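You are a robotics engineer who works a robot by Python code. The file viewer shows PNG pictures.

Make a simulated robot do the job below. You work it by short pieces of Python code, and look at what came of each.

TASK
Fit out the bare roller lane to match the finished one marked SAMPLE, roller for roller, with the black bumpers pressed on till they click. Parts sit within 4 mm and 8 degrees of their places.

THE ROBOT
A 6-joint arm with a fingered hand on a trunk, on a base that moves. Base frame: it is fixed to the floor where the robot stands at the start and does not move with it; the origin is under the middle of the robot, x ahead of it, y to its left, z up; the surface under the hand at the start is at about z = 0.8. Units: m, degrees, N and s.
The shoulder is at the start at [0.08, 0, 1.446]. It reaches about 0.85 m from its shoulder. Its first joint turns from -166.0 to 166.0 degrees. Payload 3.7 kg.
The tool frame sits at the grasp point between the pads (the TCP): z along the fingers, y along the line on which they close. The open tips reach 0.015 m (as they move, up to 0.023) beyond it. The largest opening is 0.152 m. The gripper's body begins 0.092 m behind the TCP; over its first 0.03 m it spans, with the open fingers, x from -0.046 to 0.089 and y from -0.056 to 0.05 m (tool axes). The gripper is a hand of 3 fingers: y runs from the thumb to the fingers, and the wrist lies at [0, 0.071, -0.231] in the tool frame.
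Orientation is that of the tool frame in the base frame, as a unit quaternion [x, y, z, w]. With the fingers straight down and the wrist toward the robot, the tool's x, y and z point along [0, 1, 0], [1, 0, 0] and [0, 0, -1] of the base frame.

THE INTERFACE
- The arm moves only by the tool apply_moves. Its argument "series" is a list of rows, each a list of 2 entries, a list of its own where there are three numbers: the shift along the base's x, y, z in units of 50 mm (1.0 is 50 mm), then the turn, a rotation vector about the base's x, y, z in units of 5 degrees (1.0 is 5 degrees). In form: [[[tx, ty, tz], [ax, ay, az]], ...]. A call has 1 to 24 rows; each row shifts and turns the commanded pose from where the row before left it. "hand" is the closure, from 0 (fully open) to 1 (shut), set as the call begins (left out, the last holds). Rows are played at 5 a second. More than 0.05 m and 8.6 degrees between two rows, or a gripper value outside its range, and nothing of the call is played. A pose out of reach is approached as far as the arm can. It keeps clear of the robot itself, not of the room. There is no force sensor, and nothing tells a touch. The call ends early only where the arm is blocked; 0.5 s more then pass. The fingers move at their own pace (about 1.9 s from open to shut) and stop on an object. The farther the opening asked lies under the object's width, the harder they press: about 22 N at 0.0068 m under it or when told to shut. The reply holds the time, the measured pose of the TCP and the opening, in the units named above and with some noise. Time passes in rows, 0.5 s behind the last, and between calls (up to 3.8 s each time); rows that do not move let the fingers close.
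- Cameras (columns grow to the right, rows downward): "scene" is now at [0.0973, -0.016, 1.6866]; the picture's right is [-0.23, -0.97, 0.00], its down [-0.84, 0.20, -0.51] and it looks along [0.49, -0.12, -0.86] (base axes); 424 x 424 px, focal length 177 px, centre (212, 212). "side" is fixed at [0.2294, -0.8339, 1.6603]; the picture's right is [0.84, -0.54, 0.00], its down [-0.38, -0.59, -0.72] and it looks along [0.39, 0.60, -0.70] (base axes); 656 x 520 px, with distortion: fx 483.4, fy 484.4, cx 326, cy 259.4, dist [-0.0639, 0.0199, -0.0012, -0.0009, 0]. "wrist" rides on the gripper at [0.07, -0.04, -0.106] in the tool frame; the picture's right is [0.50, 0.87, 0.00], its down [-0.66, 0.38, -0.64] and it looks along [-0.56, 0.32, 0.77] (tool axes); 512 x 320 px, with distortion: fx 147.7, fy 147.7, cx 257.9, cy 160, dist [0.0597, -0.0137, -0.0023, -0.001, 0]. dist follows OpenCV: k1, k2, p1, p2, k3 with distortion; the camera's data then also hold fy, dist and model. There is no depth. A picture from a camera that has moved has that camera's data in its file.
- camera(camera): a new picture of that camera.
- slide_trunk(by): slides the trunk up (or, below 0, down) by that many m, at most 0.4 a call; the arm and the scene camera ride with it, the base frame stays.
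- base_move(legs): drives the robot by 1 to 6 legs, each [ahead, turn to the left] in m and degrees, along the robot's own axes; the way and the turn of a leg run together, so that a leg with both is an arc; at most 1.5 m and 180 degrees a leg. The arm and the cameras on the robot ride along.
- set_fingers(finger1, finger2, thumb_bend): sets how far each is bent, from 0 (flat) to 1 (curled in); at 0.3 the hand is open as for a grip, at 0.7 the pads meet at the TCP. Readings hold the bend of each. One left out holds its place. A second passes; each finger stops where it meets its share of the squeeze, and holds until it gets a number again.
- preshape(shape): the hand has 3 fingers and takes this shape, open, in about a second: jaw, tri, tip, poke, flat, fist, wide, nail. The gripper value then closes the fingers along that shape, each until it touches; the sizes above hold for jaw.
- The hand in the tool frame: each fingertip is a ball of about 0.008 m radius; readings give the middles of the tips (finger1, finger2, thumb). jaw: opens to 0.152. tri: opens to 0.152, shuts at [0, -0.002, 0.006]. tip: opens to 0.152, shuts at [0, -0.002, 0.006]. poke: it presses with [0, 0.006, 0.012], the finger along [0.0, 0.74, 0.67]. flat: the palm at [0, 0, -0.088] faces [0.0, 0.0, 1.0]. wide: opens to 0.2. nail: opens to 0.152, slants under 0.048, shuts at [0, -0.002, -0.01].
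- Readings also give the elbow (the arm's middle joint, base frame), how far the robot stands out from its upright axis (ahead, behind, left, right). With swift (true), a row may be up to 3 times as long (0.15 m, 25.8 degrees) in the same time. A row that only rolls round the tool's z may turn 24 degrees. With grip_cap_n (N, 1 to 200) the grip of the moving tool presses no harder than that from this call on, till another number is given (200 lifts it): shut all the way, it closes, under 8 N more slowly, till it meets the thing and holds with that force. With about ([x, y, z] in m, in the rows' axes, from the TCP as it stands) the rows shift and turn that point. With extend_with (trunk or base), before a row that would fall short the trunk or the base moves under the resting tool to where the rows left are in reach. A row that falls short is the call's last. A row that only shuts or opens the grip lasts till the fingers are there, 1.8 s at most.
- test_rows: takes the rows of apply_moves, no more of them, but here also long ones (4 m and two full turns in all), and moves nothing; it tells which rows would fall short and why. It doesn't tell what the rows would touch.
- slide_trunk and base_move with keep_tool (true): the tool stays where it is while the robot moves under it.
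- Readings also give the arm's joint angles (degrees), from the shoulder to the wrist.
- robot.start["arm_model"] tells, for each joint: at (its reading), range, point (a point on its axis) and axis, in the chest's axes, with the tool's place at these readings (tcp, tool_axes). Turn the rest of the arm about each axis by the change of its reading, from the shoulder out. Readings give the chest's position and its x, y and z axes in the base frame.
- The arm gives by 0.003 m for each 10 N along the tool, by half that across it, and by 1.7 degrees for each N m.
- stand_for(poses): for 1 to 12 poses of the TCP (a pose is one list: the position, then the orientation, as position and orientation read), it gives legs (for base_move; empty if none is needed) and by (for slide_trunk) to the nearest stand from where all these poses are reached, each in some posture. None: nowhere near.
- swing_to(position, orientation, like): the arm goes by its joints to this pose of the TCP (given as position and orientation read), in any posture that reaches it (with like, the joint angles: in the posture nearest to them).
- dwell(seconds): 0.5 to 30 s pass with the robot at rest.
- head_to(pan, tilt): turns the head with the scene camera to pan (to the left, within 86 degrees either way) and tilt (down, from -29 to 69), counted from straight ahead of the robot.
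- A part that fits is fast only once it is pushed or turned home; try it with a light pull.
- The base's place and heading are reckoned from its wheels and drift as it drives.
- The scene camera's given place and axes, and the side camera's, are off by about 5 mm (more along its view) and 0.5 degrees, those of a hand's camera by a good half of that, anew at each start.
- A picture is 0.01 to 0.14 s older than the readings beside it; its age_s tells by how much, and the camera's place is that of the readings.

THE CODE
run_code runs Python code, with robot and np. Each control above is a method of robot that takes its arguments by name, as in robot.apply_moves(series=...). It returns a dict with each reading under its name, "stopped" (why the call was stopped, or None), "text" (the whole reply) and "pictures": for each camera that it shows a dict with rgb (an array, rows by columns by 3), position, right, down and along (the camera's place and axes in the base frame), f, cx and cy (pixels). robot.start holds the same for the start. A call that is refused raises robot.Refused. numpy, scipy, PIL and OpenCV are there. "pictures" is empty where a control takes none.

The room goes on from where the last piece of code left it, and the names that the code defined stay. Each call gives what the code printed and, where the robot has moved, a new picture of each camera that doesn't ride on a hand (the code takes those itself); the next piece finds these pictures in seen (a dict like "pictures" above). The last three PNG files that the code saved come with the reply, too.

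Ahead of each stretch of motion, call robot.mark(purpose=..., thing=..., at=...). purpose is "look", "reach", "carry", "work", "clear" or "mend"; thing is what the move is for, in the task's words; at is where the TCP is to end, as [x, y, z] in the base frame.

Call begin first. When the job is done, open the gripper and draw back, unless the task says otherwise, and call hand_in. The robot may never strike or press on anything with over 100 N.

Request:
begin()

```text
The code runs in /workdir/runs/start0.
time: 0.0
position: [0.5383, -0.0048, 0.9227]
orientation: [0.707, 0.707, 0.0, 0.0]
opening: 0.1521
shape: jaw
bend: [0.3, 0.3, 0.3]
fingertips: [[0.0722, 0.042, 0.0054], [-0.0732, 0.0417, 0.0057], [0.0, -0.0836, 0.0055]]
joint angles: [0.6, 50.3, 0.0, 24.9, -0.4, -115.2, -0.6]
elbow: [0.3655, -0.0021, 1.2535]
trunk travel left (down, up): [-0.806, 0.034]
robot x, y, heading: [-0.0021, 0.0007, -0.0]
stands out: [0.66, 0.268, 0.304, 0.304]
chest position: [0.0007, -0.0001, 1.445]
chest axes: [[1.0, 0.0, 0.0], [0.0, 1.0, 0.0], [0.0, 0.0, 1.0]]
head pan, tilt: [-13.4, 59.4]
at 0 s; pictures: scene, side
```

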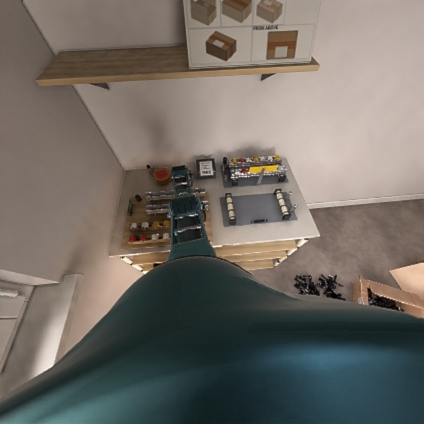

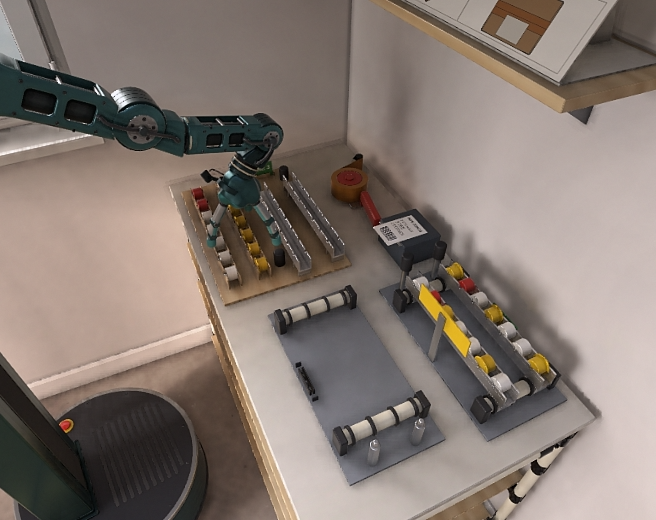

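```python
import numpy as np, cv2, json
from PIL import Image
print(robot.start.keys())
print(robot.start['arm_model'])
print(robot.start['text'])
P={}
for c in ['scene','side','wrist']:
    r=robot.camera(camera=c)
    p=r['pictures'][c]
    P[c]=p
    print(c,{k:v for k,v in p.items() if k!='rgb'}, p['rgb'].shape)
def save(img,name,s=1,box=None):
    if box: img=img[box[1]:box[3],box[0]:box[2]]
    img=cv2.resize(img,None,fx=s,fy=s,interpolation=cv2.INTER_CUBIC)
    Image.fromarray(img).save(name)
save(P['side']['rgb'],'a.png',3,(160,130,620,510))
save(P['scene']['rgb'],'b.png',6,(100,140,330,270))
save(P['wrist']['rgb'],'c.png',3)
```

```text
dict_keys(['stopped', 'text', 'time', 'position', 'orientation', 'opening', 'shape', 'bend', 'fingertips', 'joint angles', 'elbow', 'trunk travel left (down, up)', 'robot x, y, heading', 'stands out', 'chest position', 'chest axes', 'head pan, tilt', 'pictures', 'arm_model'])
{'at': [0.58, 50.25, 0.0, 24.92, -0.41, -115.17, -0.62], 'range': [[-164.0, 164.0], [-66.0, 124.0], [0.0, 0.0], [2.0, 147.0], [-164.0, 164.0], [-115.0, 55.0], [-172.0, 172.0]], 'point': [[0.0799, 0.0, 0.0983], [0.0799, 0.0, 0.0001], [0.1587, -0.0008, -0.0654], [0.3648, -0.0029, -0.1912], [0.4367, -0.0036, -0.2465], [0.6088, -0.0053, -0.2921], [0.5638, -0.0053, -0.3457]], 'axis': [[0.0, 0.0, -1.0], [-0.0101, -0.9999, 0.0], [0.0, 0.0, 0.0], [-0.0101, -0.9999, 0.0], [0.9667, -0.0097, -0.2559], [-0.0083, -0.9999, 0.0069], [-0.6427, 0.0, -0.7661]], 'slides': [False, False, False, False, False, False, False], 'tcp': [0.5381, -0.0053, -0.5226], 'tool_axes': [[0.0, 1.0, 0.0], [1.0, 0.0, 0.0001], [0.0001, 0.0, -1.0]]}
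time: 0.0
position: [0.5383, -0.0048, 0.9227]
orientation: [0.707, 0.707, 0.0, 0.0]
opening: 0.1521
shape: jaw
bend: [0.3, 0.3, 0.3]
fingertips: [[0.0722, 0.042, 0.0054], [-0.0732, 0.0417, 0.0057], [0.0, -0.0836, 0.0055]]
joint angles: [0.6, 50.3, 0.0, 24.9, -0.4, -115.2, -0.6]
elbow: [0.3655, -0.0021, 1.2535]
trunk travel left (down, up): [-0.806, 0.034]
robot x, y, heading: [-0.0021, 0.0007, -0.0]
stands out: [0.66, 0.268, 0.304, 0.304]
chest position: [0.0007, -0.0001, 1.445]
chest axes: [[1.0, 0.0, 0.0], [0.0, 1.0, 0.0], [0.0, 0.0, 1.0]]
head pan, tilt: [-13.4, 59.4]
scene {'position': array([ 0.0973, -0.016 ,  1.6866]), 'right': array([-0.2317, -0.9728,  0.    ]), 'down': array([-0.8376,  0.1995, -0.5085]), 'along': array([ 0.4947, -0.1178, -0.8611]), 'f': 177.4, 'cx': 212.0, 'cy': 212.0, 'age_s': 0.037} (424, 424, 3)
side {'position': array([ 0.2294, -0.8339,  1.6603]), 'right': array([ 0.8402, -0.5423,  0.    ]), 'down': array([-0.3785, -0.5863, -0.7162]), 'along': array([ 0.3884,  0.6017, -0.6979]), 'f': 483.4, 'cx': 326.0, 'cy': 259.4, 'fy': 484.4, 'dist': array([-0.0639,  0.0199, -0.0012, -0.0009,  0.    ]), 'model': 'radial', 'age_s': 0.065} (520, 656, 3)
wrist {'position': array([0.4956, 0.0636, 1.03  ]), 'right': array([ 0.8662,  0.4997, -0.    ]), 'down': array([ 0.3825, -0.6629,  0.6436]), 'along': array([ 0.3216, -0.5575, -0.7653]), 'f': 147.7, 'cx': 257.9, 'cy': 160.0, 'fy': 147.7, 'dist': array([ 0.0597, -0.0137, -0.0023, -0.001 ,  0.    ]), 'model': 'radial', 'age_s': 0.038} (320, 512, 3)
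at 0 s; pictures: a.png, b.png, c.png
```

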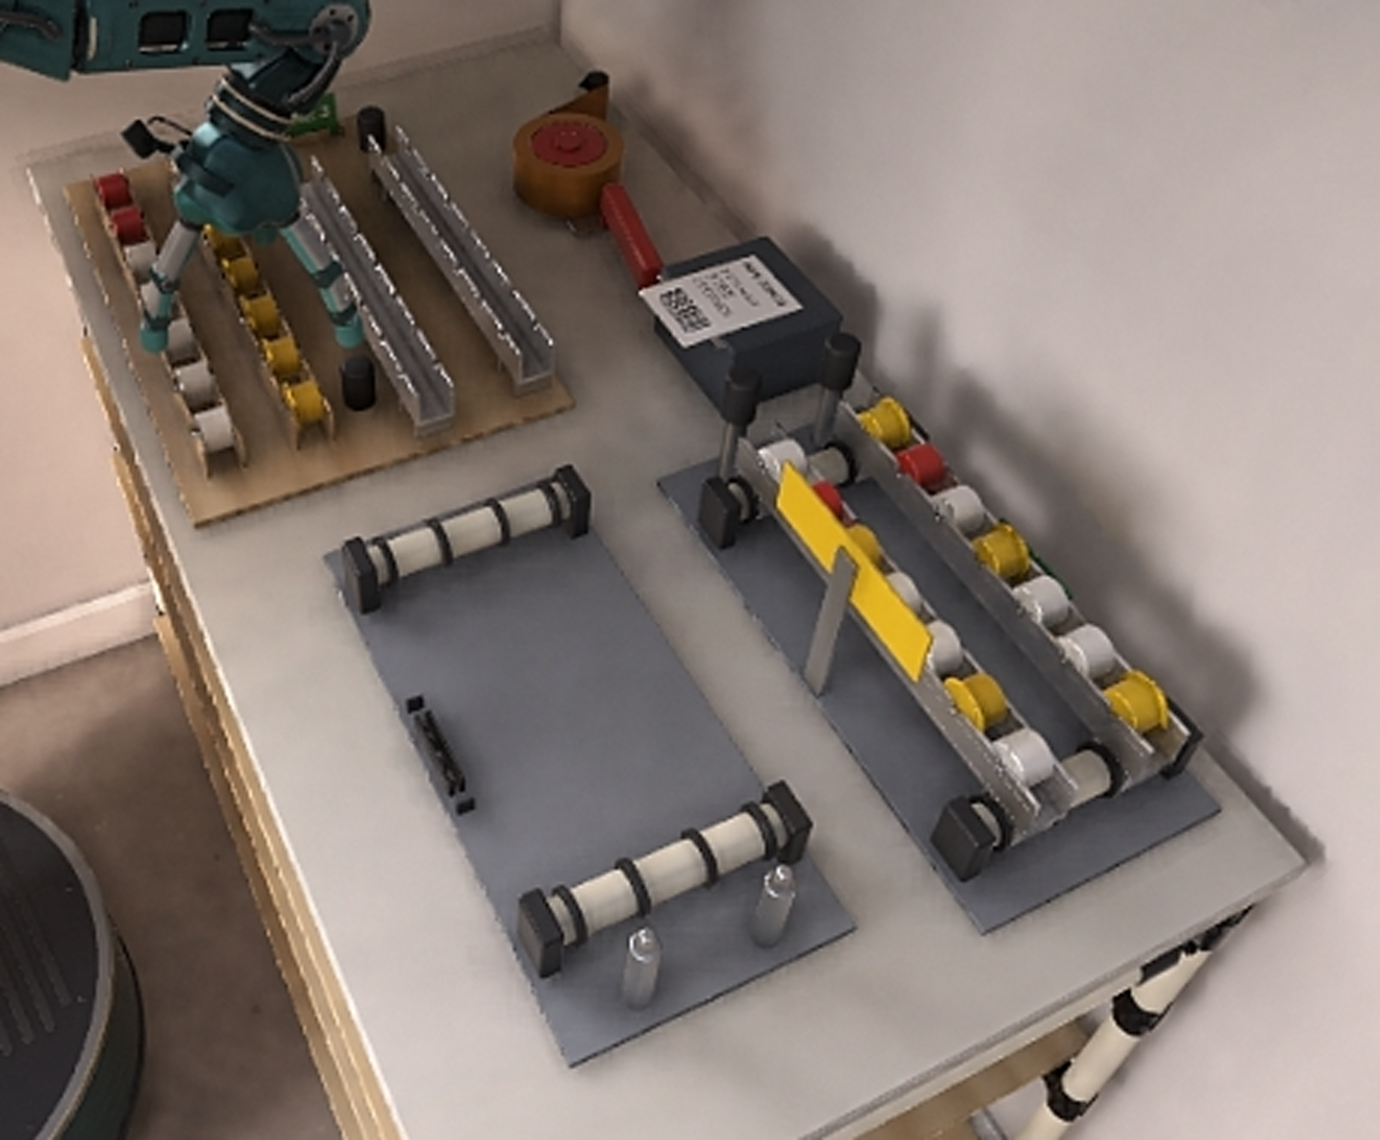

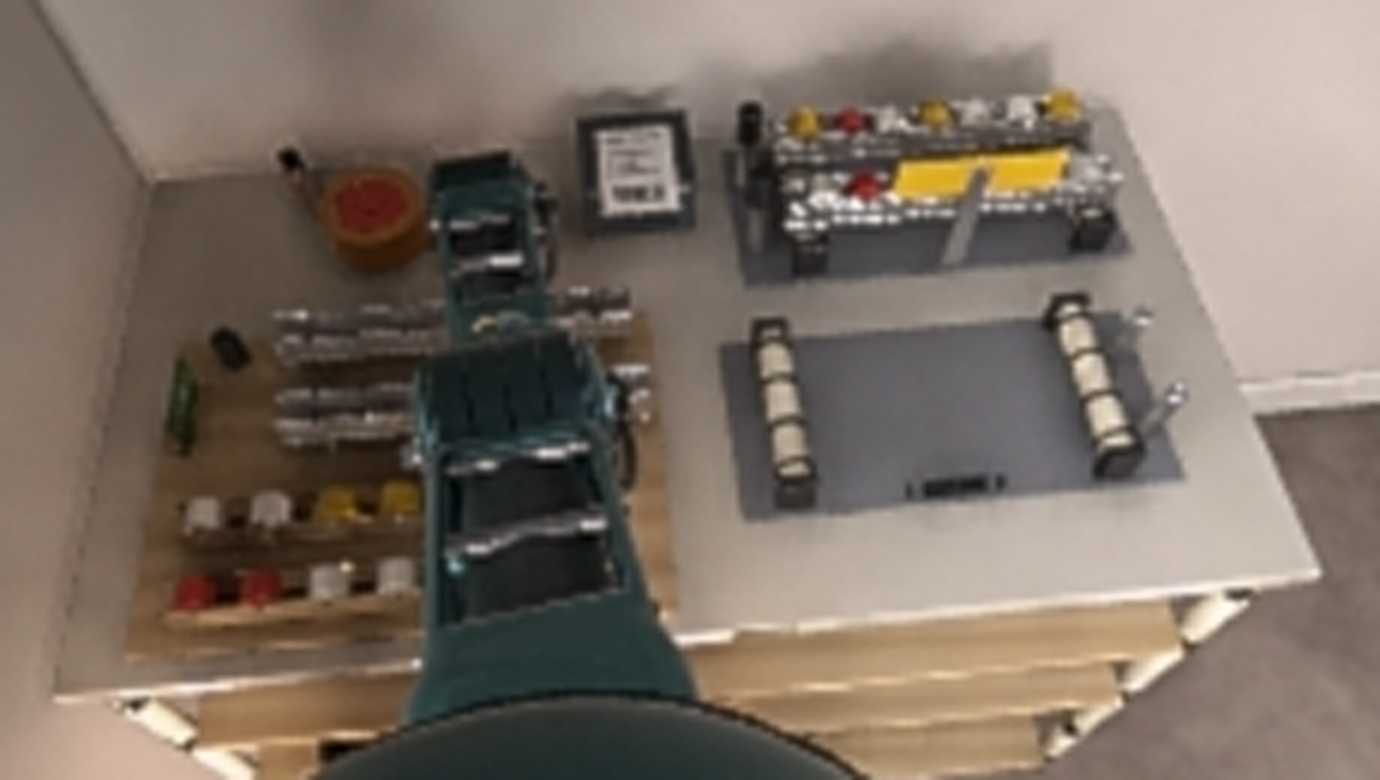

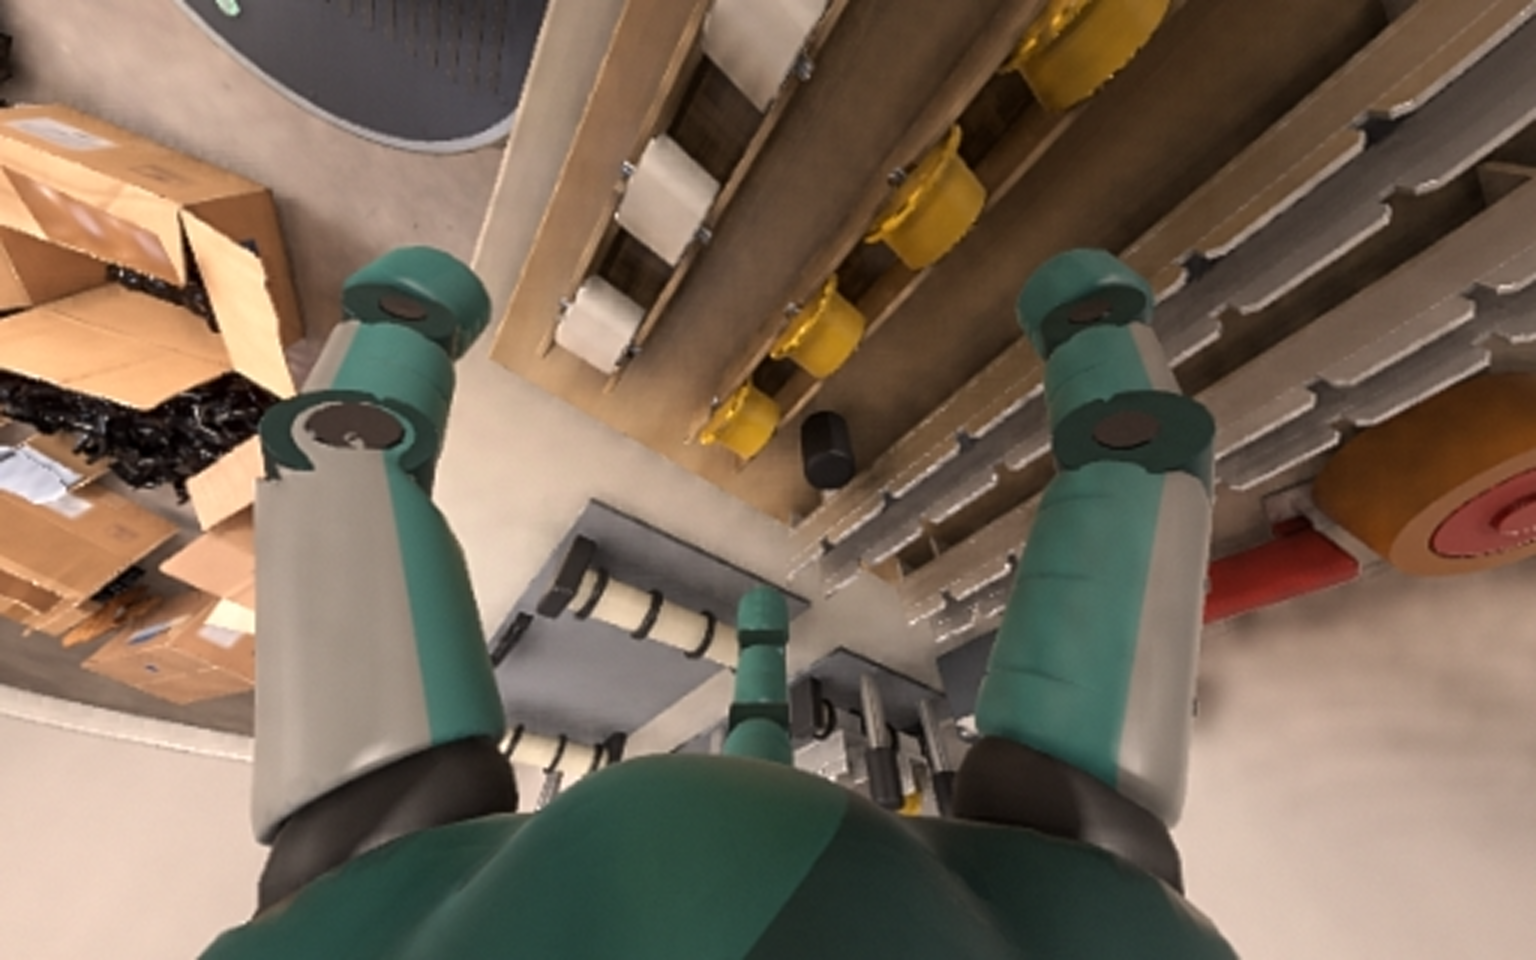

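```python
import time, datetime
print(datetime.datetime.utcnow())
def avg(c,n=8):
    acc=0
    pos=0
    for i in range(n):
        r=robot.camera(camera=c); p=r['pictures'][c]
        acc=acc+p['rgb'].astype(np.float32); 
    q=dict(p); q['rgb']=np.clip(acc/n+0.5,0,255).astype(np.uint8); q['r']={k:v for k,v in r.items() if k not in('pictures','text')}
    return q
t=time.time()
S0=avg('side',10); C0=avg('scene',10); W0=avg('wrist',6)
print(time.time()-t, S0['r']['time'], W0['r']['time'])
def save(img,name,s=1,box=None,gamma=1):
    if box: img=img[box[1]:box[3],box[0]:box[2]]
    img=cv2.resize(img,None,fx=s,fy=s,interpolation=cv2.INTER_LANCZOS4)
    if gamma!=1: img=(255*(img/255.)**gamma).astype(np.uint8)
    Image.fromarray(img).save(name)
save(S0['rgb'],'a.png',6,(370,230,580,450),0.8)
save(S0['rgb'],'b.png',7,(170,140,370,315),0.8)
save(S0['rgb'],'c.png',6,(255,270,455,495),0.8)
```

```text
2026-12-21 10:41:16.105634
Traceback (most recent call last):
  File "code2", line 14, in <module>
    print(time.time()-t, S0['r']['time'], W0['r']['time'])
                         ~~~~~~~^^^^^^^^
KeyError: 'time'
at 0 s; pictures: none, as the robot has not moved
```

```python
print(S0['r'])
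def save(img,name,s=1,box=None,gamma=1):
    if box: img=img[box[1]:box[3],box[0]:box[2]]
    img=cv2.resize(img,None,fx=s,fy=s,interpolation=cv2.INTER_LANCZOS4)
    if gamma!=1: img=(255*(img/255.)**gamma).astype(np.uint8)
    Image.fromarray(img).save(name)
save(S0['rgb'],'a.png',6,(370,230,580,450),0.8)
save(S0['rgb'],'b.png',7,(170,140,370,315),0.8)
save(S0['rgb'],'c.png',6,(255,270,455,495),0.8)
```

```text
{'stopped': None, 'taken': ''}
at 0 s; pictures: a.png, b.png, c.png
```

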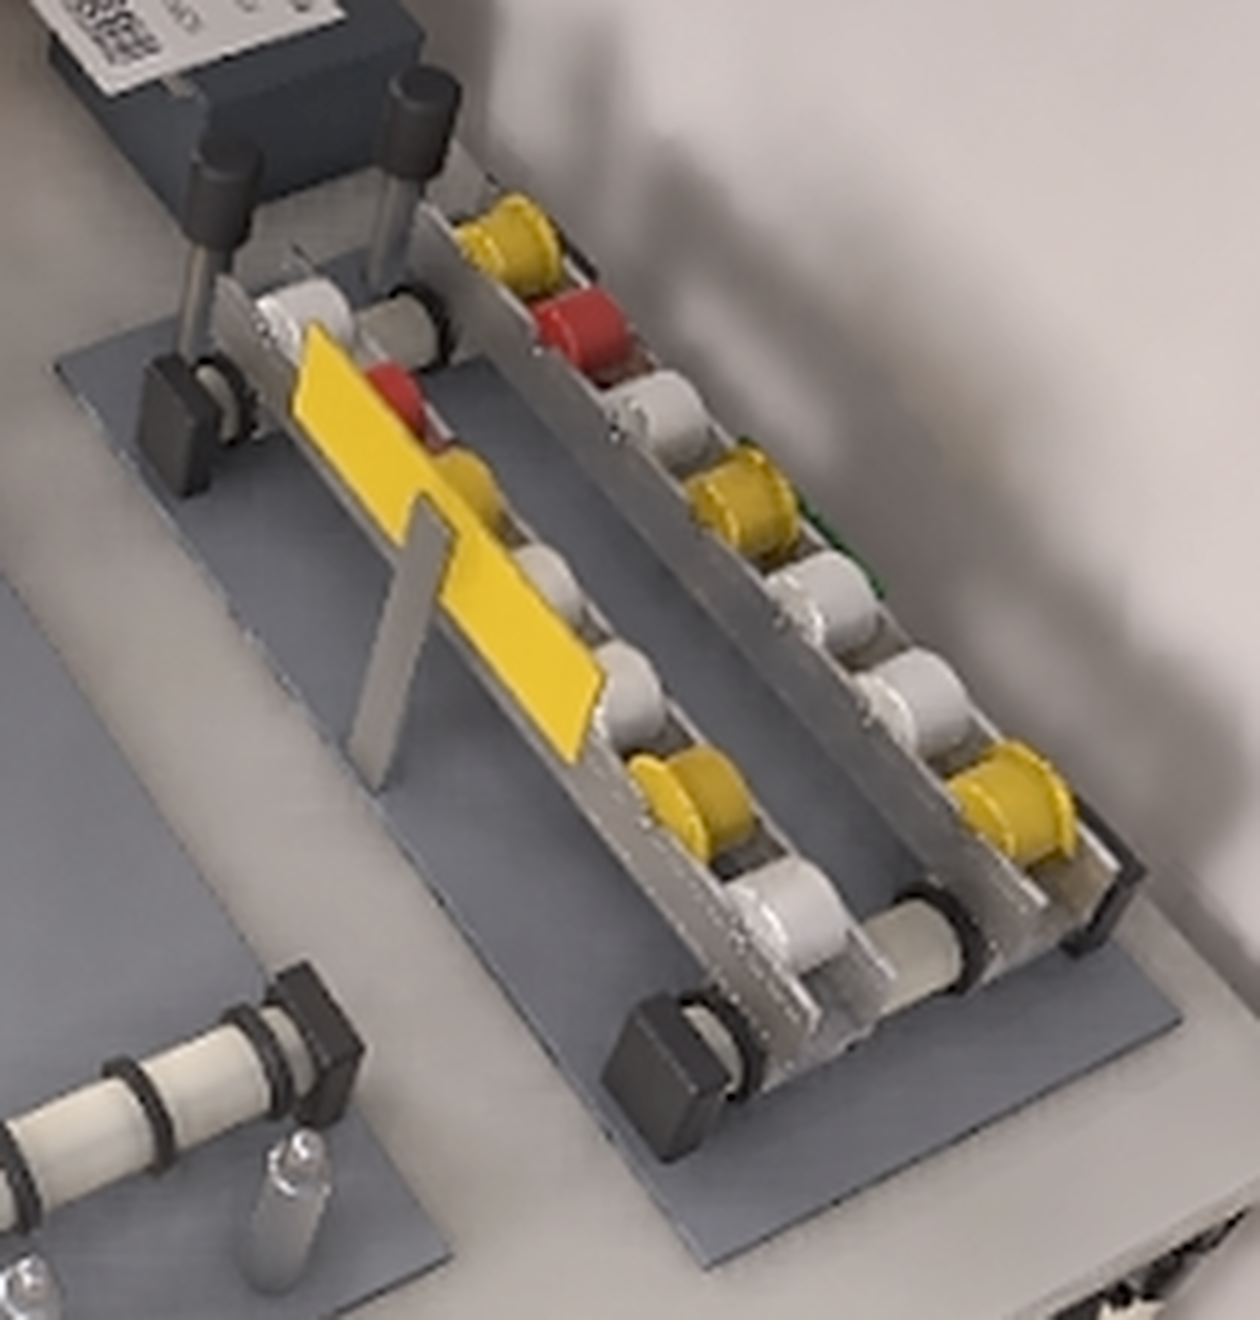

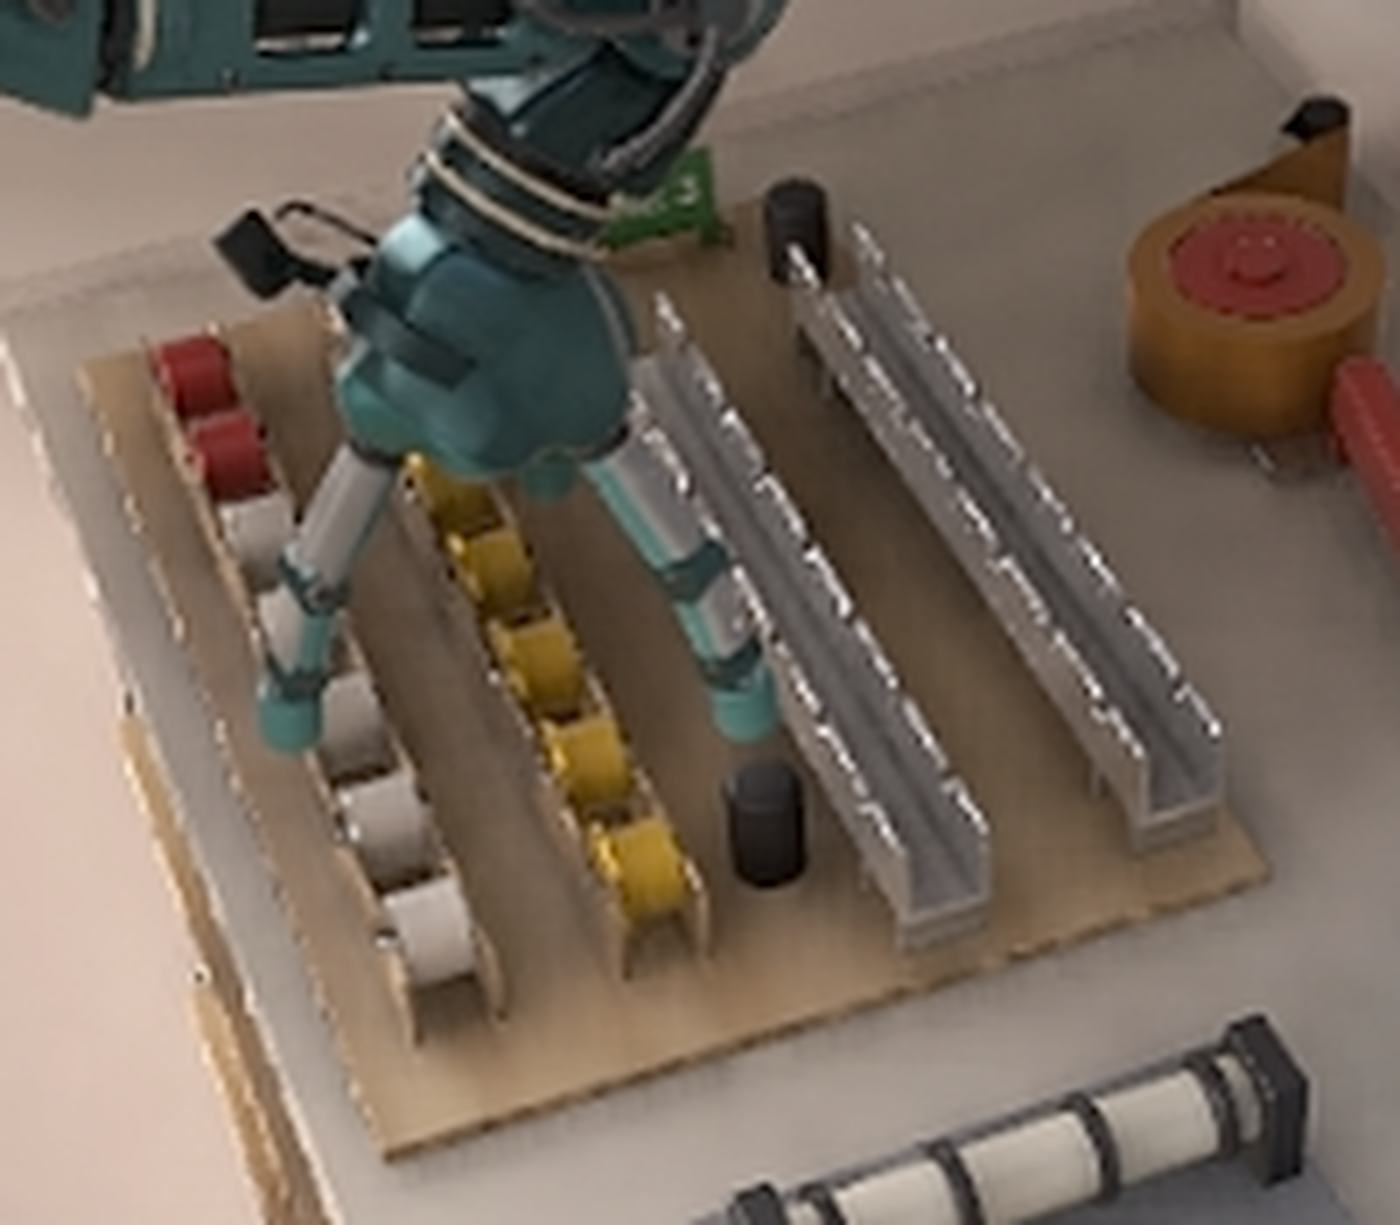

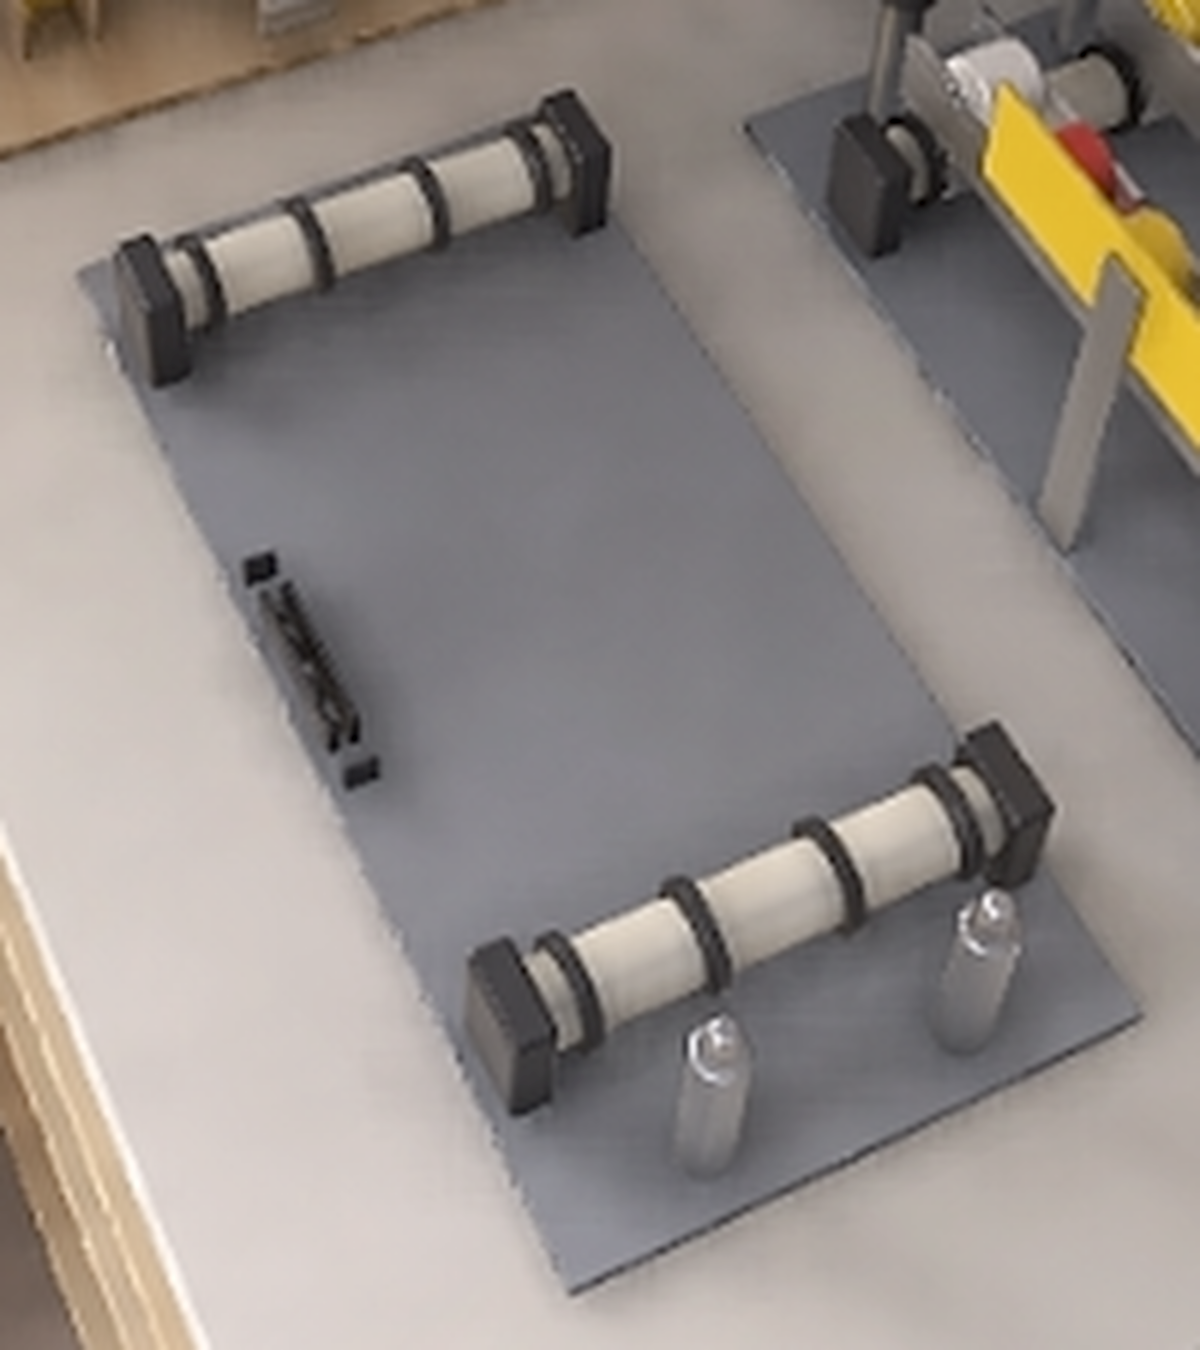

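```python
lib=r'''
import numpy as np, cv2
from PIL import Image
from scipy.spatial.transform import Rotation as Ro
from scipy.optimize import least_squares
np.set_printoptions(precision=4,suppress=True,linewidth=160)
def camR(c):
    R=np.array([c['right'],c['down'],c['along']],float)
    U,_,V=np.linalg.svd(R); return U@V
def camK(c): return np.array([[c['f'],0,c['cx']],[0,c.get('fy',c['f']),c['cy']],[0,0,1.]])
def camD(c): return np.array(c.get('dist',np.zeros(5)),float)
def proj(c,X):
    X=np.asarray(X,float); sh=X.shape[:-1]
    p=(X.reshape(-1,3)-c['position'])@camR(c).T
    x=p[:,0]/p[:,2]; y=p[:,1]/p[:,2]; k1,k2,p1,p2,k3=camD(c); r2=x*x+y*y
    g=1+k1*r2+k2*r2*r2+k3*r2**3
    xd=x*g+2*p1*x*y+p2*(r2+2*x*x); yd=y*g+p1*(r2+2*y*y)+2*p2*x*y
    o=np.stack([c['f']*xd+c['cx'],c.get('fy',c['f'])*yd+c['cy']],-1)
    o[(p[:,2]<0.005)|(r2>5.2)]=np.nan
    return o.reshape(sh+(2,))
def ray(c,uv):
    uv=np.asarray(uv,float).reshape(-1,1,2)
    n=cv2.undistortPointsIter(uv,camK(c),camD(c),None,None,(3,100,1e-10)).reshape(-1,2)
    d=np.c_[n,np.ones(len(n))]@camR(c)
    d/=np.linalg.norm(d,axis=1,keepdims=True)
    return d[0] if len(d)==1 else d
def onz(c,uv,z):
    d=ray(c,uv); return c['position']+d*((z-c['position'][2])/d[...,2])[...,None]
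def tri(obs):
    A=np.zeros((3,3)); b=np.zeros(3)
    for c,uv in obs:
        d=ray(c,uv); M=np.eye(3)-np.outer(d,d); A+=M; b+=M@c['position']
    X=np.linalg.solve(A,b)
    return X,[np.round(proj(c,X)-uv,1) for c,uv in obs]
def uz(p,s,box=(0,0)):
    "zoomed picture coords -> pixel coords (pixel centres at integers)"
    return (np.array(p,float)+0.5)/s-0.5+np.array(box[:2])
'''
open('lib.py','w').write(lib); exec(lib)
bs=(255,270); bc=(100,140); bb=(170,140); ba=(370,230)
pts={'plateNL':[(S0,uz((78,272),6,bs)),(C0,uz((745,520),6,bc))],
'plateNR':[(S0,uz((572,1292),6,bs)),(C0,uz((1185,478),6,bc))],
'plateFL':[(W0,uz((808,603),3)),(C0,uz((720,346),6,bc))],
'plateNL2':[(S0,uz((78,272),6,bs)),(W0,uz((594,498),3))],
'trayNR':[(S0,uz((388,1155),7,bb)),(W0,uz((492,358),3))],
'trayFR':[(S0,uz((1270,872),7,bb)),(W0,uz((792,528),3)),(C0,uz((650,315),6,bc))],
'trayNL':[(S0,uz((78,362),7,bb)),(C0,uz((127,657),6,bc))],
'post1':[(S0,uz((718,1035),6,bs)),(C0,uz((1178,392),6,bc))],
'post2':[(S0,uz((994,905),6,bs)),(C0,uz((1143,316),6,bc))],
'bumpR':[(S0,uz((765,785),7,bb)),(W0,uz((830,470),3))],
'bumpL':[(S0,uz((797,197),7,bb)),(C0,uz((222,340),6,bc))],
'w1':[(S0,uz((430,932),7,bb)),(W0,uz((600,325),3))],
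'w2':[(S0,uz((388,828),7,bb)),(W0,uz((668,200),3))],
'y1':[(S0,uz((645,868),7,bb)),(W0,uz((745,425),3))],
'y2':[(S0,uz((592,762),7,bb)),(W0,uz((825,332),3))],
'r7':[(S0,uz((193,375),7,bb)),(C0,uz((195,592),6,bc))],
'r6':[(S0,uz((228,452),7,bb)),(C0,uz((260,587),6,bc))],
'sampleNL':[(S0,uz((55,362),6,ba)),(C0,uz((745,285),6,bc)),(W0,uz((842,648),3))],
}
for k,o in pts.items(): print(k,*tri(o))
AM=robot.start['arm_model']
save(W0['rgb'],'a.png',5,(150,0,400,200),0.7)
save(W0['rgb'],'b.png',6,(260,0,512,230),0.7)
save(C0['rgb'],'c.png',8,(110,145,310,255),0.8)
```

```text
plateNL [ 0.4967 -0.178   0.8084] [array([ 0.5, -0.5]), array([0.1, 0.3])]
plateNR [ 0.4403 -0.589   0.8095] [array([ 1.7, -1.8]), array([0.4, 0.7])]
plateFL [ 0.688  -0.2053  0.8065] [array([1.4, 1.1]), array([0.2, 0.7])]
plateNL2 [ 0.4938 -0.1758  0.8048] [array([-0.9,  0.4]), array([1. , 0.7])]
trayNR [ 0.4235 -0.0987  0.8101] [array([-1.2,  0.1]), array([1.8, 1.3])]
trayFR [ 0.7014 -0.153   0.8118] [array([-13.9,   7.4]), array([23.6, 18.6]), array([3. , 5.2])]
trayNL [0.4941 0.3666 0.8153] [array([-0.3,  0.4]), array([-0.1, -0.3])]
post1 [ 0.4944 -0.5749  0.8843] [array([ 0.8, -0.9]), array([0.2, 0.4])]
post2 [ 0.5847 -0.5861  0.8794] [array([ 0.1, -0.1]), array([0., 0.])]
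bumpR [ 0.5967 -0.0489  0.8473] [array([-0.7,  0.7]), array([1.3, 0.9])]
bumpL [0.7898 0.2722 0.8422] [array([-0.2,  0.3]), array([-0.1, -0.2])]
w1 [ 0.4701 -0.0391  0.8374] [array([-1.3,  0.3]), array([2.1, 1.8])]
w2 [0.4794 0.018  0.8351] [array([-1.5,  0.2]), array([2.6, 2.9])]
y1 [ 0.5467 -0.0524  0.8373] [array([-0.7,  0.4]), array([1. , 0.8])]
y2 [0.556  0.0075 0.8353] [array([-0.8,  0.5]), array([1.4, 1.1])]
r7 [0.5257 0.3003 0.8393] [array([ 0.3, -0.3]), array([0.1, 0.2])]
r6 [0.5187 0.247  0.8374] [array([ 0.3, -0.3]), array([0.1, 0.2])]
sampleNL [ 0.7566 -0.2513  0.8052] [array([ 0.4, -0.6]), array([0.4, 0.8]), array([1.2, 0.8])]
at 0 s; pictures: a.png, b.png, c.png
```

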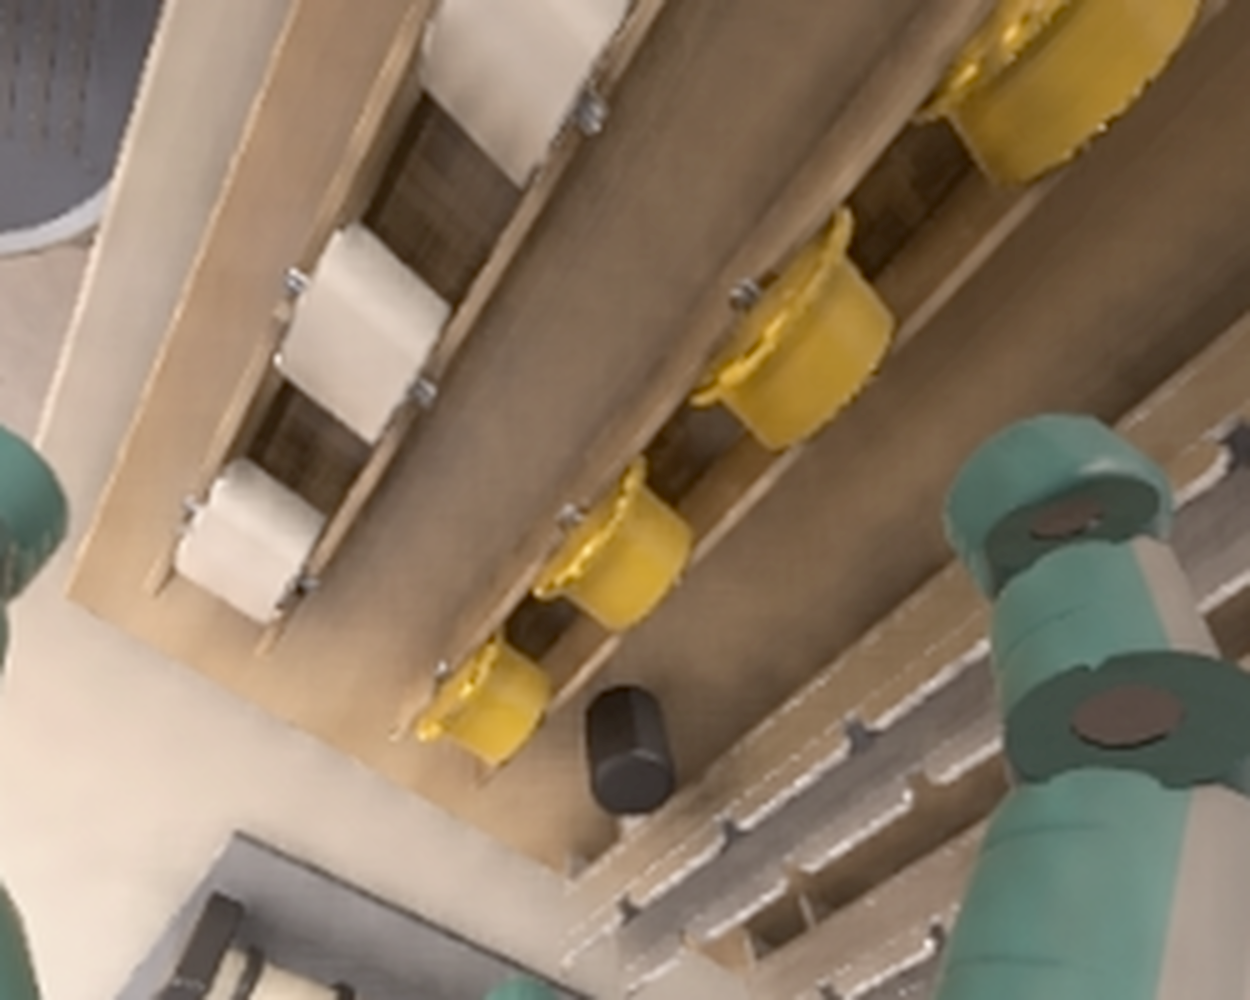

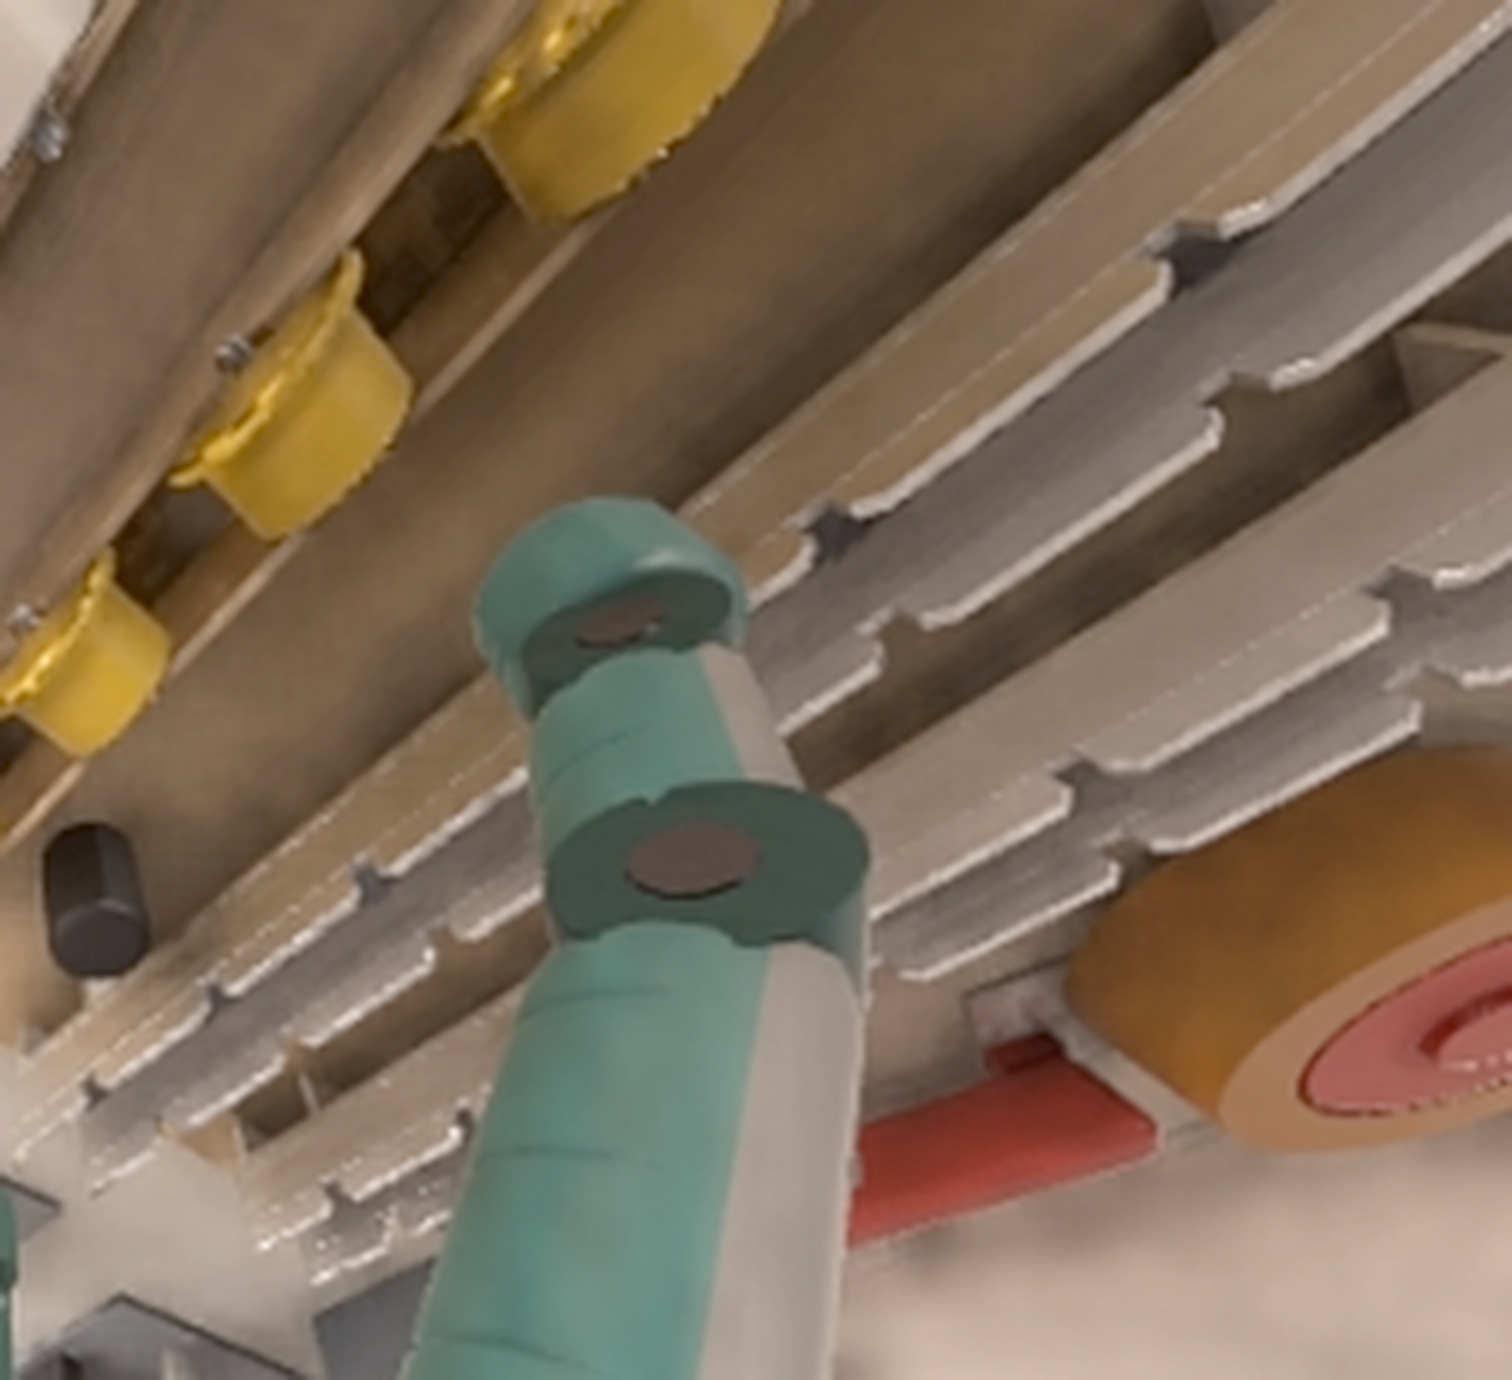

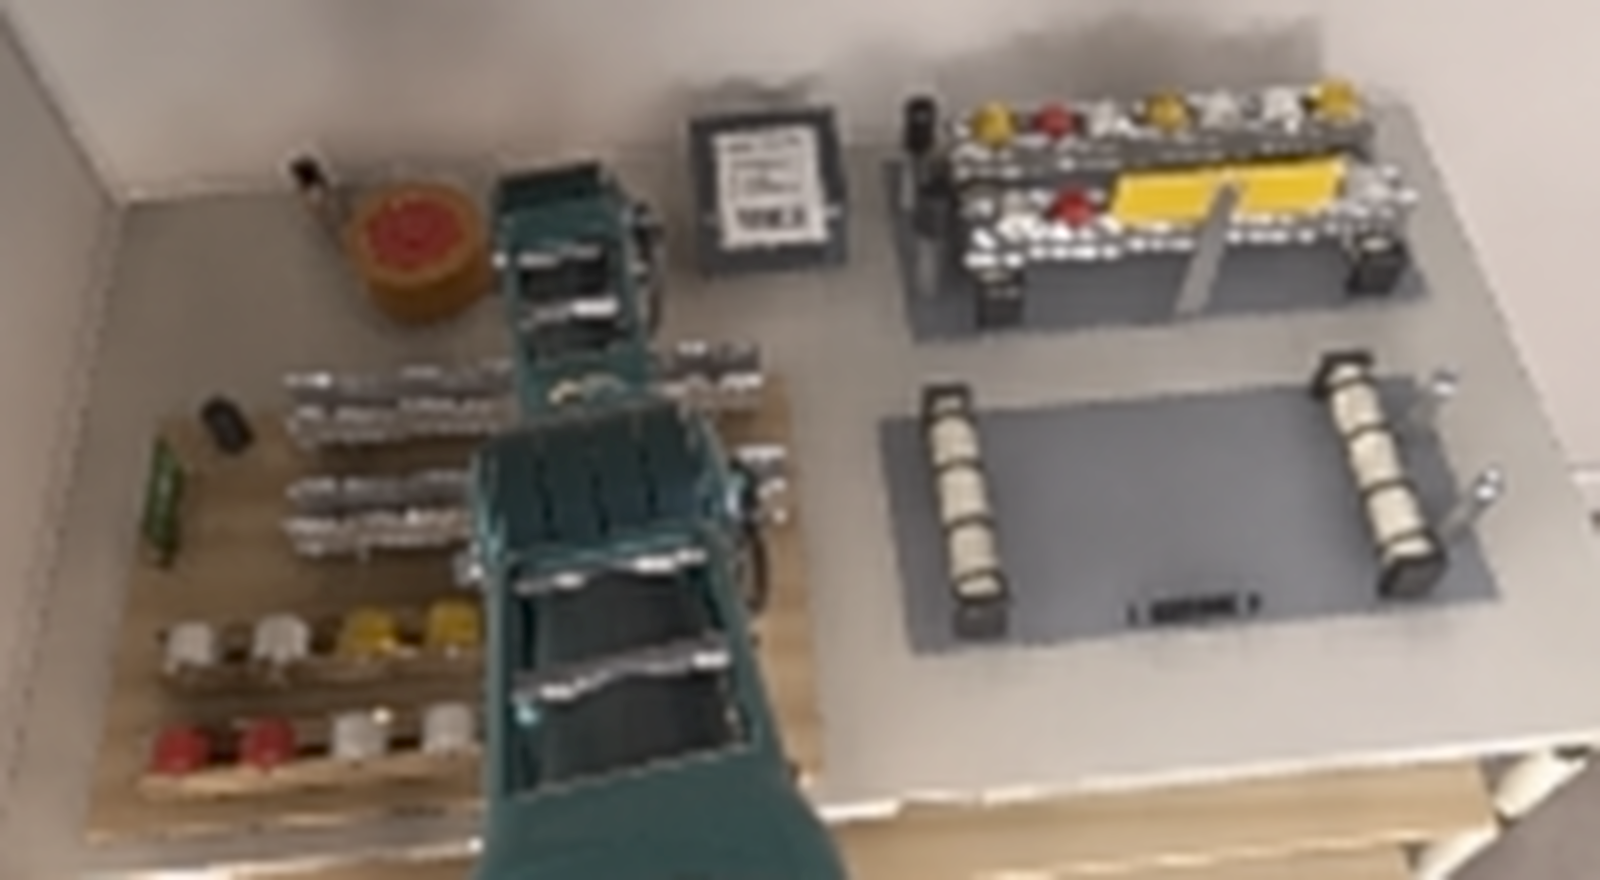

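```python
lib2=r'''
J=[0,1,3,4,5,6]
_at=np.array(AM['at']); _pt=np.array(AM['point']); _ax=np.array(AM['axis'],float); _rg=np.array(AM['range'])
def fk(q,chest):
    "q: 7 joint angles"
    R=np.eye(3); t=np.zeros(3); pts=[]
    for j in J:
        a=_ax[j]/np.linalg.norm(_ax[j])
        pts.append(R@_pt[j]+t+chest)
        Rj=Ro.from_rotvec(a*np.radians(q[j]-_at[j])).as_matrix()
        t=t+R@(_pt[j]-Rj@_pt[j]); R=R@Rj
    return R@np.array(AM['tcp'])+t+chest, R@np.array(AM['tool_axes']).T, np.array(pts)
def ik(p,Rm,q0,chest,bounds=True):
    def f(x):
        q=np.zeros(7); q[J]=x; pp,RR,_=fk(q,chest)
        return np.r_[(pp-p)*10,Ro.from_matrix(RR@Rm.T).as_rotvec()]
    lo=_rg[J,0]; hi=_rg[J,1]
    x0=np.clip(np.array(q0)[J],lo+1e-3,hi-1e-3)
    s=least_squares(f,x0,bounds=(lo,hi) if bounds else (-np.inf,np.inf),x_scale=50)
    q=np.zeros(7); q[J]=s.x
    return q,np.linalg.norm(s.fun)
R0=np.array([[0,1,0],[1,0,0],[0,0,-1.]]).T
def Rz(d): return Ro.from_euler('z',d,degrees=True).as_matrix()
def Rdown(yaw): return Rz(yaw)@R0
def ortho(c,o,ex,ey,xr,yr,res=0.00025,gamma=0.8,grid=0.01):
    "picture of plane o+u*ex+v*ey; u to the right, v up"
    us=np.arange(xr[0],xr[1],res); vs=np.arange(yr[1],yr[0],-res)
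    U,V=np.meshgrid(us,vs)
    X=np.array(o)+U[...,None]*np.array(ex)+V[...,None]*np.array(ey)
    uv=np.nan_to_num(proj(c,X),nan=-99).astype(np.float32)
    im=cv2.remap(c['rgb'],uv[...,0],uv[...,1],cv2.INTER_CUBIC)
    im=(255*(im/255.)**gamma).astype(np.uint8)
    if grid:
        ov=im.copy()
        for k in range(int(np.ceil(xr[0]/grid)),int(xr[1]/grid)+1):
            x=int(round((k*grid-xr[0])/res)); cv2.line(ov,(x,0),(x,im.shape[0]),(0,255,255),1)
            if grid/res>38 or k%2==0: cv2.putText(im,str(round(k*grid*1000)),(x+2,12),0,0.4,(255,0,255),1); cv2.putText(ov,str(round(k*grid*1000)),(x+2,12),0,0.4,(255,0,255),1)
        for k in range(int(np.ceil(yr[0]/grid)),int(yr[1]/grid)+1):
            y=int(round((yr[1]-k*grid)/res)); cv2.line(ov,(0,y),(im.shape[1],y),(0,255,255),1)
            cv2.putText(im,str(round(k*grid*1000)),(2,y-2),0,0.4,(255,0,255),1); cv2.putText(ov,str(round(k*grid*1000)),(2,y-2),0,0.4,(255,0,255),1)
        im=cv2.addWeighted(im,0.75,ov,0.25,0)
    return im
def put(im,name): Image.fromarray(im).save(name)
'''
open('lib2.py','w').write(lib2); exec(lib2)
ch=np.array([0.0007,-0.0001,1.445])
for nm,p in [('trayNear',[0.47,-0.04,0.84]),('trayLeft',[0.6,0.29,0.84]),('bumpL',[0.79,0.27,0.84]),('laneL',[0.62,-0.23,0.88]),('laneR',[0.58,-0.58,0.88]),('laneRn',[0.49,-0.57,0.88])]:
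  for dz in [0,-0.1,-0.2]:
    out=[]
    for sgn in (1,-1):
        q=_at.copy(); ok=[]
        for yaw in range(0,sgn*330,sgn*30):
            q,e=ik(np.array(p),Rdown(yaw),q,ch+[0,0,dz])
            if e<2e-3: ok.append(yaw)
        out.append(ok)
    print(nm,dz,out)
q=_at.copy()
for yaw in range(0,300,30):
    q,e=ik(np.array([0.55,0,0.85]),Rdown(yaw),q,ch+[0,0,-0.1]); print(yaw,q.round(0),round(e,4))
```

```text
trayNear 0 [[0, 30, 60, 90, 120, 150], [0, -30, -60, -90, -120, -150, -180]]
trayNear -0.1 [[], []]
trayNear -0.2 [[], []]
trayLeft 0 [[], []]
trayLeft -0.1 [[], []]
trayLeft -0.2 [[], []]
bumpL 0 [[], []]
bumpL -0.1 [[], []]
bumpL -0.2 [[], []]
laneL 0 [[], []]
laneL -0.1 [[], []]
laneL -0.2 [[], []]
laneR 0 [[], []]
laneR -0.1 [[], []]
laneR -0.2 [[], []]
laneRn 0 [[], []]
laneRn -0.1 [[], []]
laneRn -0.2 [[], []]
0 [  -0.   56.    0.   18.    0. -115.    0.] 0.0209
30 [  -4.   53.    0.   23.  -18. -115.  -28.] 0.0427
60 [  -7.   40.    0.   52.  -34. -115.  -61.] 0.0
90 [  -9.   32.    0.   67.  -41. -102.  -89.] 0.0
120 [  -8.   25.    0.   79.  -37.  -87. -116.] 0.0
150 [  -5.   20.    0.   87.  -23.  -74. -145.] 0.0
180 [  -2.   18.    0.   90.   -7.  -68. -172.] 0.1109
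210 [  -8.   14.    0.   93.  -16.  -62. -172.] 0.6035
240 [ -16.    1.    0.   93.  -38.  -33. -172.] 1.0464
270 [   1.    2.    0.   97. -147.   55.  -89.] 0.7935
at 0 s; pictures: none, as the robot has not moved
```

```python
for p,dz in [([0.47,-0.04,0.84],-0.1),([0.6,0.29,0.84],-0.1),([0.58,-0.58,0.88],-0.2)]:
    q=_at.copy()
    for yaw in range(0,200,30):
        q,e=ik(np.array(p),Rdown(yaw),q,ch+np.array([0,0,dz])); print(p,yaw,q.round(0),round(e,4))
```

```text
[0.47, -0.04, 0.84] 0 [   5.   59.    0.    2.   -3. -115.   -5.] 0.2583
[0.47, -0.04, 0.84] 30 [   0.   59.    0.    2.  -20. -112.  -29.] 0.2963
[0.47, -0.04, 0.84] 60 [  -3.   58.    0.    2.  -33. -105.  -53.] 0.3836
[0.47, -0.04, 0.84] 90 [ -6.  57.   0.   2. -42. -95. -76.] 0.5077
[0.47, -0.04, 0.84] 120 [  -6.   57.    0.    2.  -42.  -83. -101.] 0.648
[0.47, -0.04, 0.84] 150 [  -2.   58.    0.    2.  -28.  -70. -137.] 0.7681
[0.47, -0.04, 0.84] 180 [   2.   59.    0.    2.   -9.  -64. -172.] 0.8241
[0.6, 0.29, 0.84] 0 [-27.  59.   0.  14.  17. -87.  23.] 0.4268
[0.6, 0.29, 0.84] 30 [-29.  59.   0.  14.  -0. -89.  -1.] 0.4548
[0.6, 0.29, 0.84] 60 [-32.  59.   0.  14. -18. -86. -24.] 0.4237
[0.6, 0.29, 0.84] 90 [-34.  58.   0.  14. -32. -79. -47.] 0.3393
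[0.6, 0.29, 0.84] 120 [-35.  58.   0.  14. -41. -69. -69.] 0.2174
[0.6, 0.29, 0.84] 150 [-35.  57.   0.  14. -44. -56. -94.] 0.0822
[0.6, 0.29, 0.84] 180 [ -33.   62.    0.    2.  -37.  -36. -122.] 0.0166
[0.58, -0.58, 0.88] 0 [ 47.  69.   0.  14. -29. -67. -37.] 0.9124
[0.58, -0.58, 0.88] 30 [ 46.  69.   0.  14. -41. -57. -59.] 0.8025
[0.58, -0.58, 0.88] 60 [ 46.  68.   0.  14. -48. -45. -80.] 0.6756
[0.58, -0.58, 0.88] 90 [  47.   68.    0.   14.  -44.  -31. -108.] 0.5634
[0.58, -0.58, 0.88] 120 [  49.   68.    0.   14.  -18.  -20. -155.] 0.5006
[0.58, -0.58, 0.88] 150 [  47.   70.    0.    7.  -18.  -13. -172.] 0.5841
[0.58, -0.58, 0.88] 180 [  45.   69.    0.    2.  -40.   -2. -172.] 0.8365
at 0 s; pictures: none, as the robot has not moved
```

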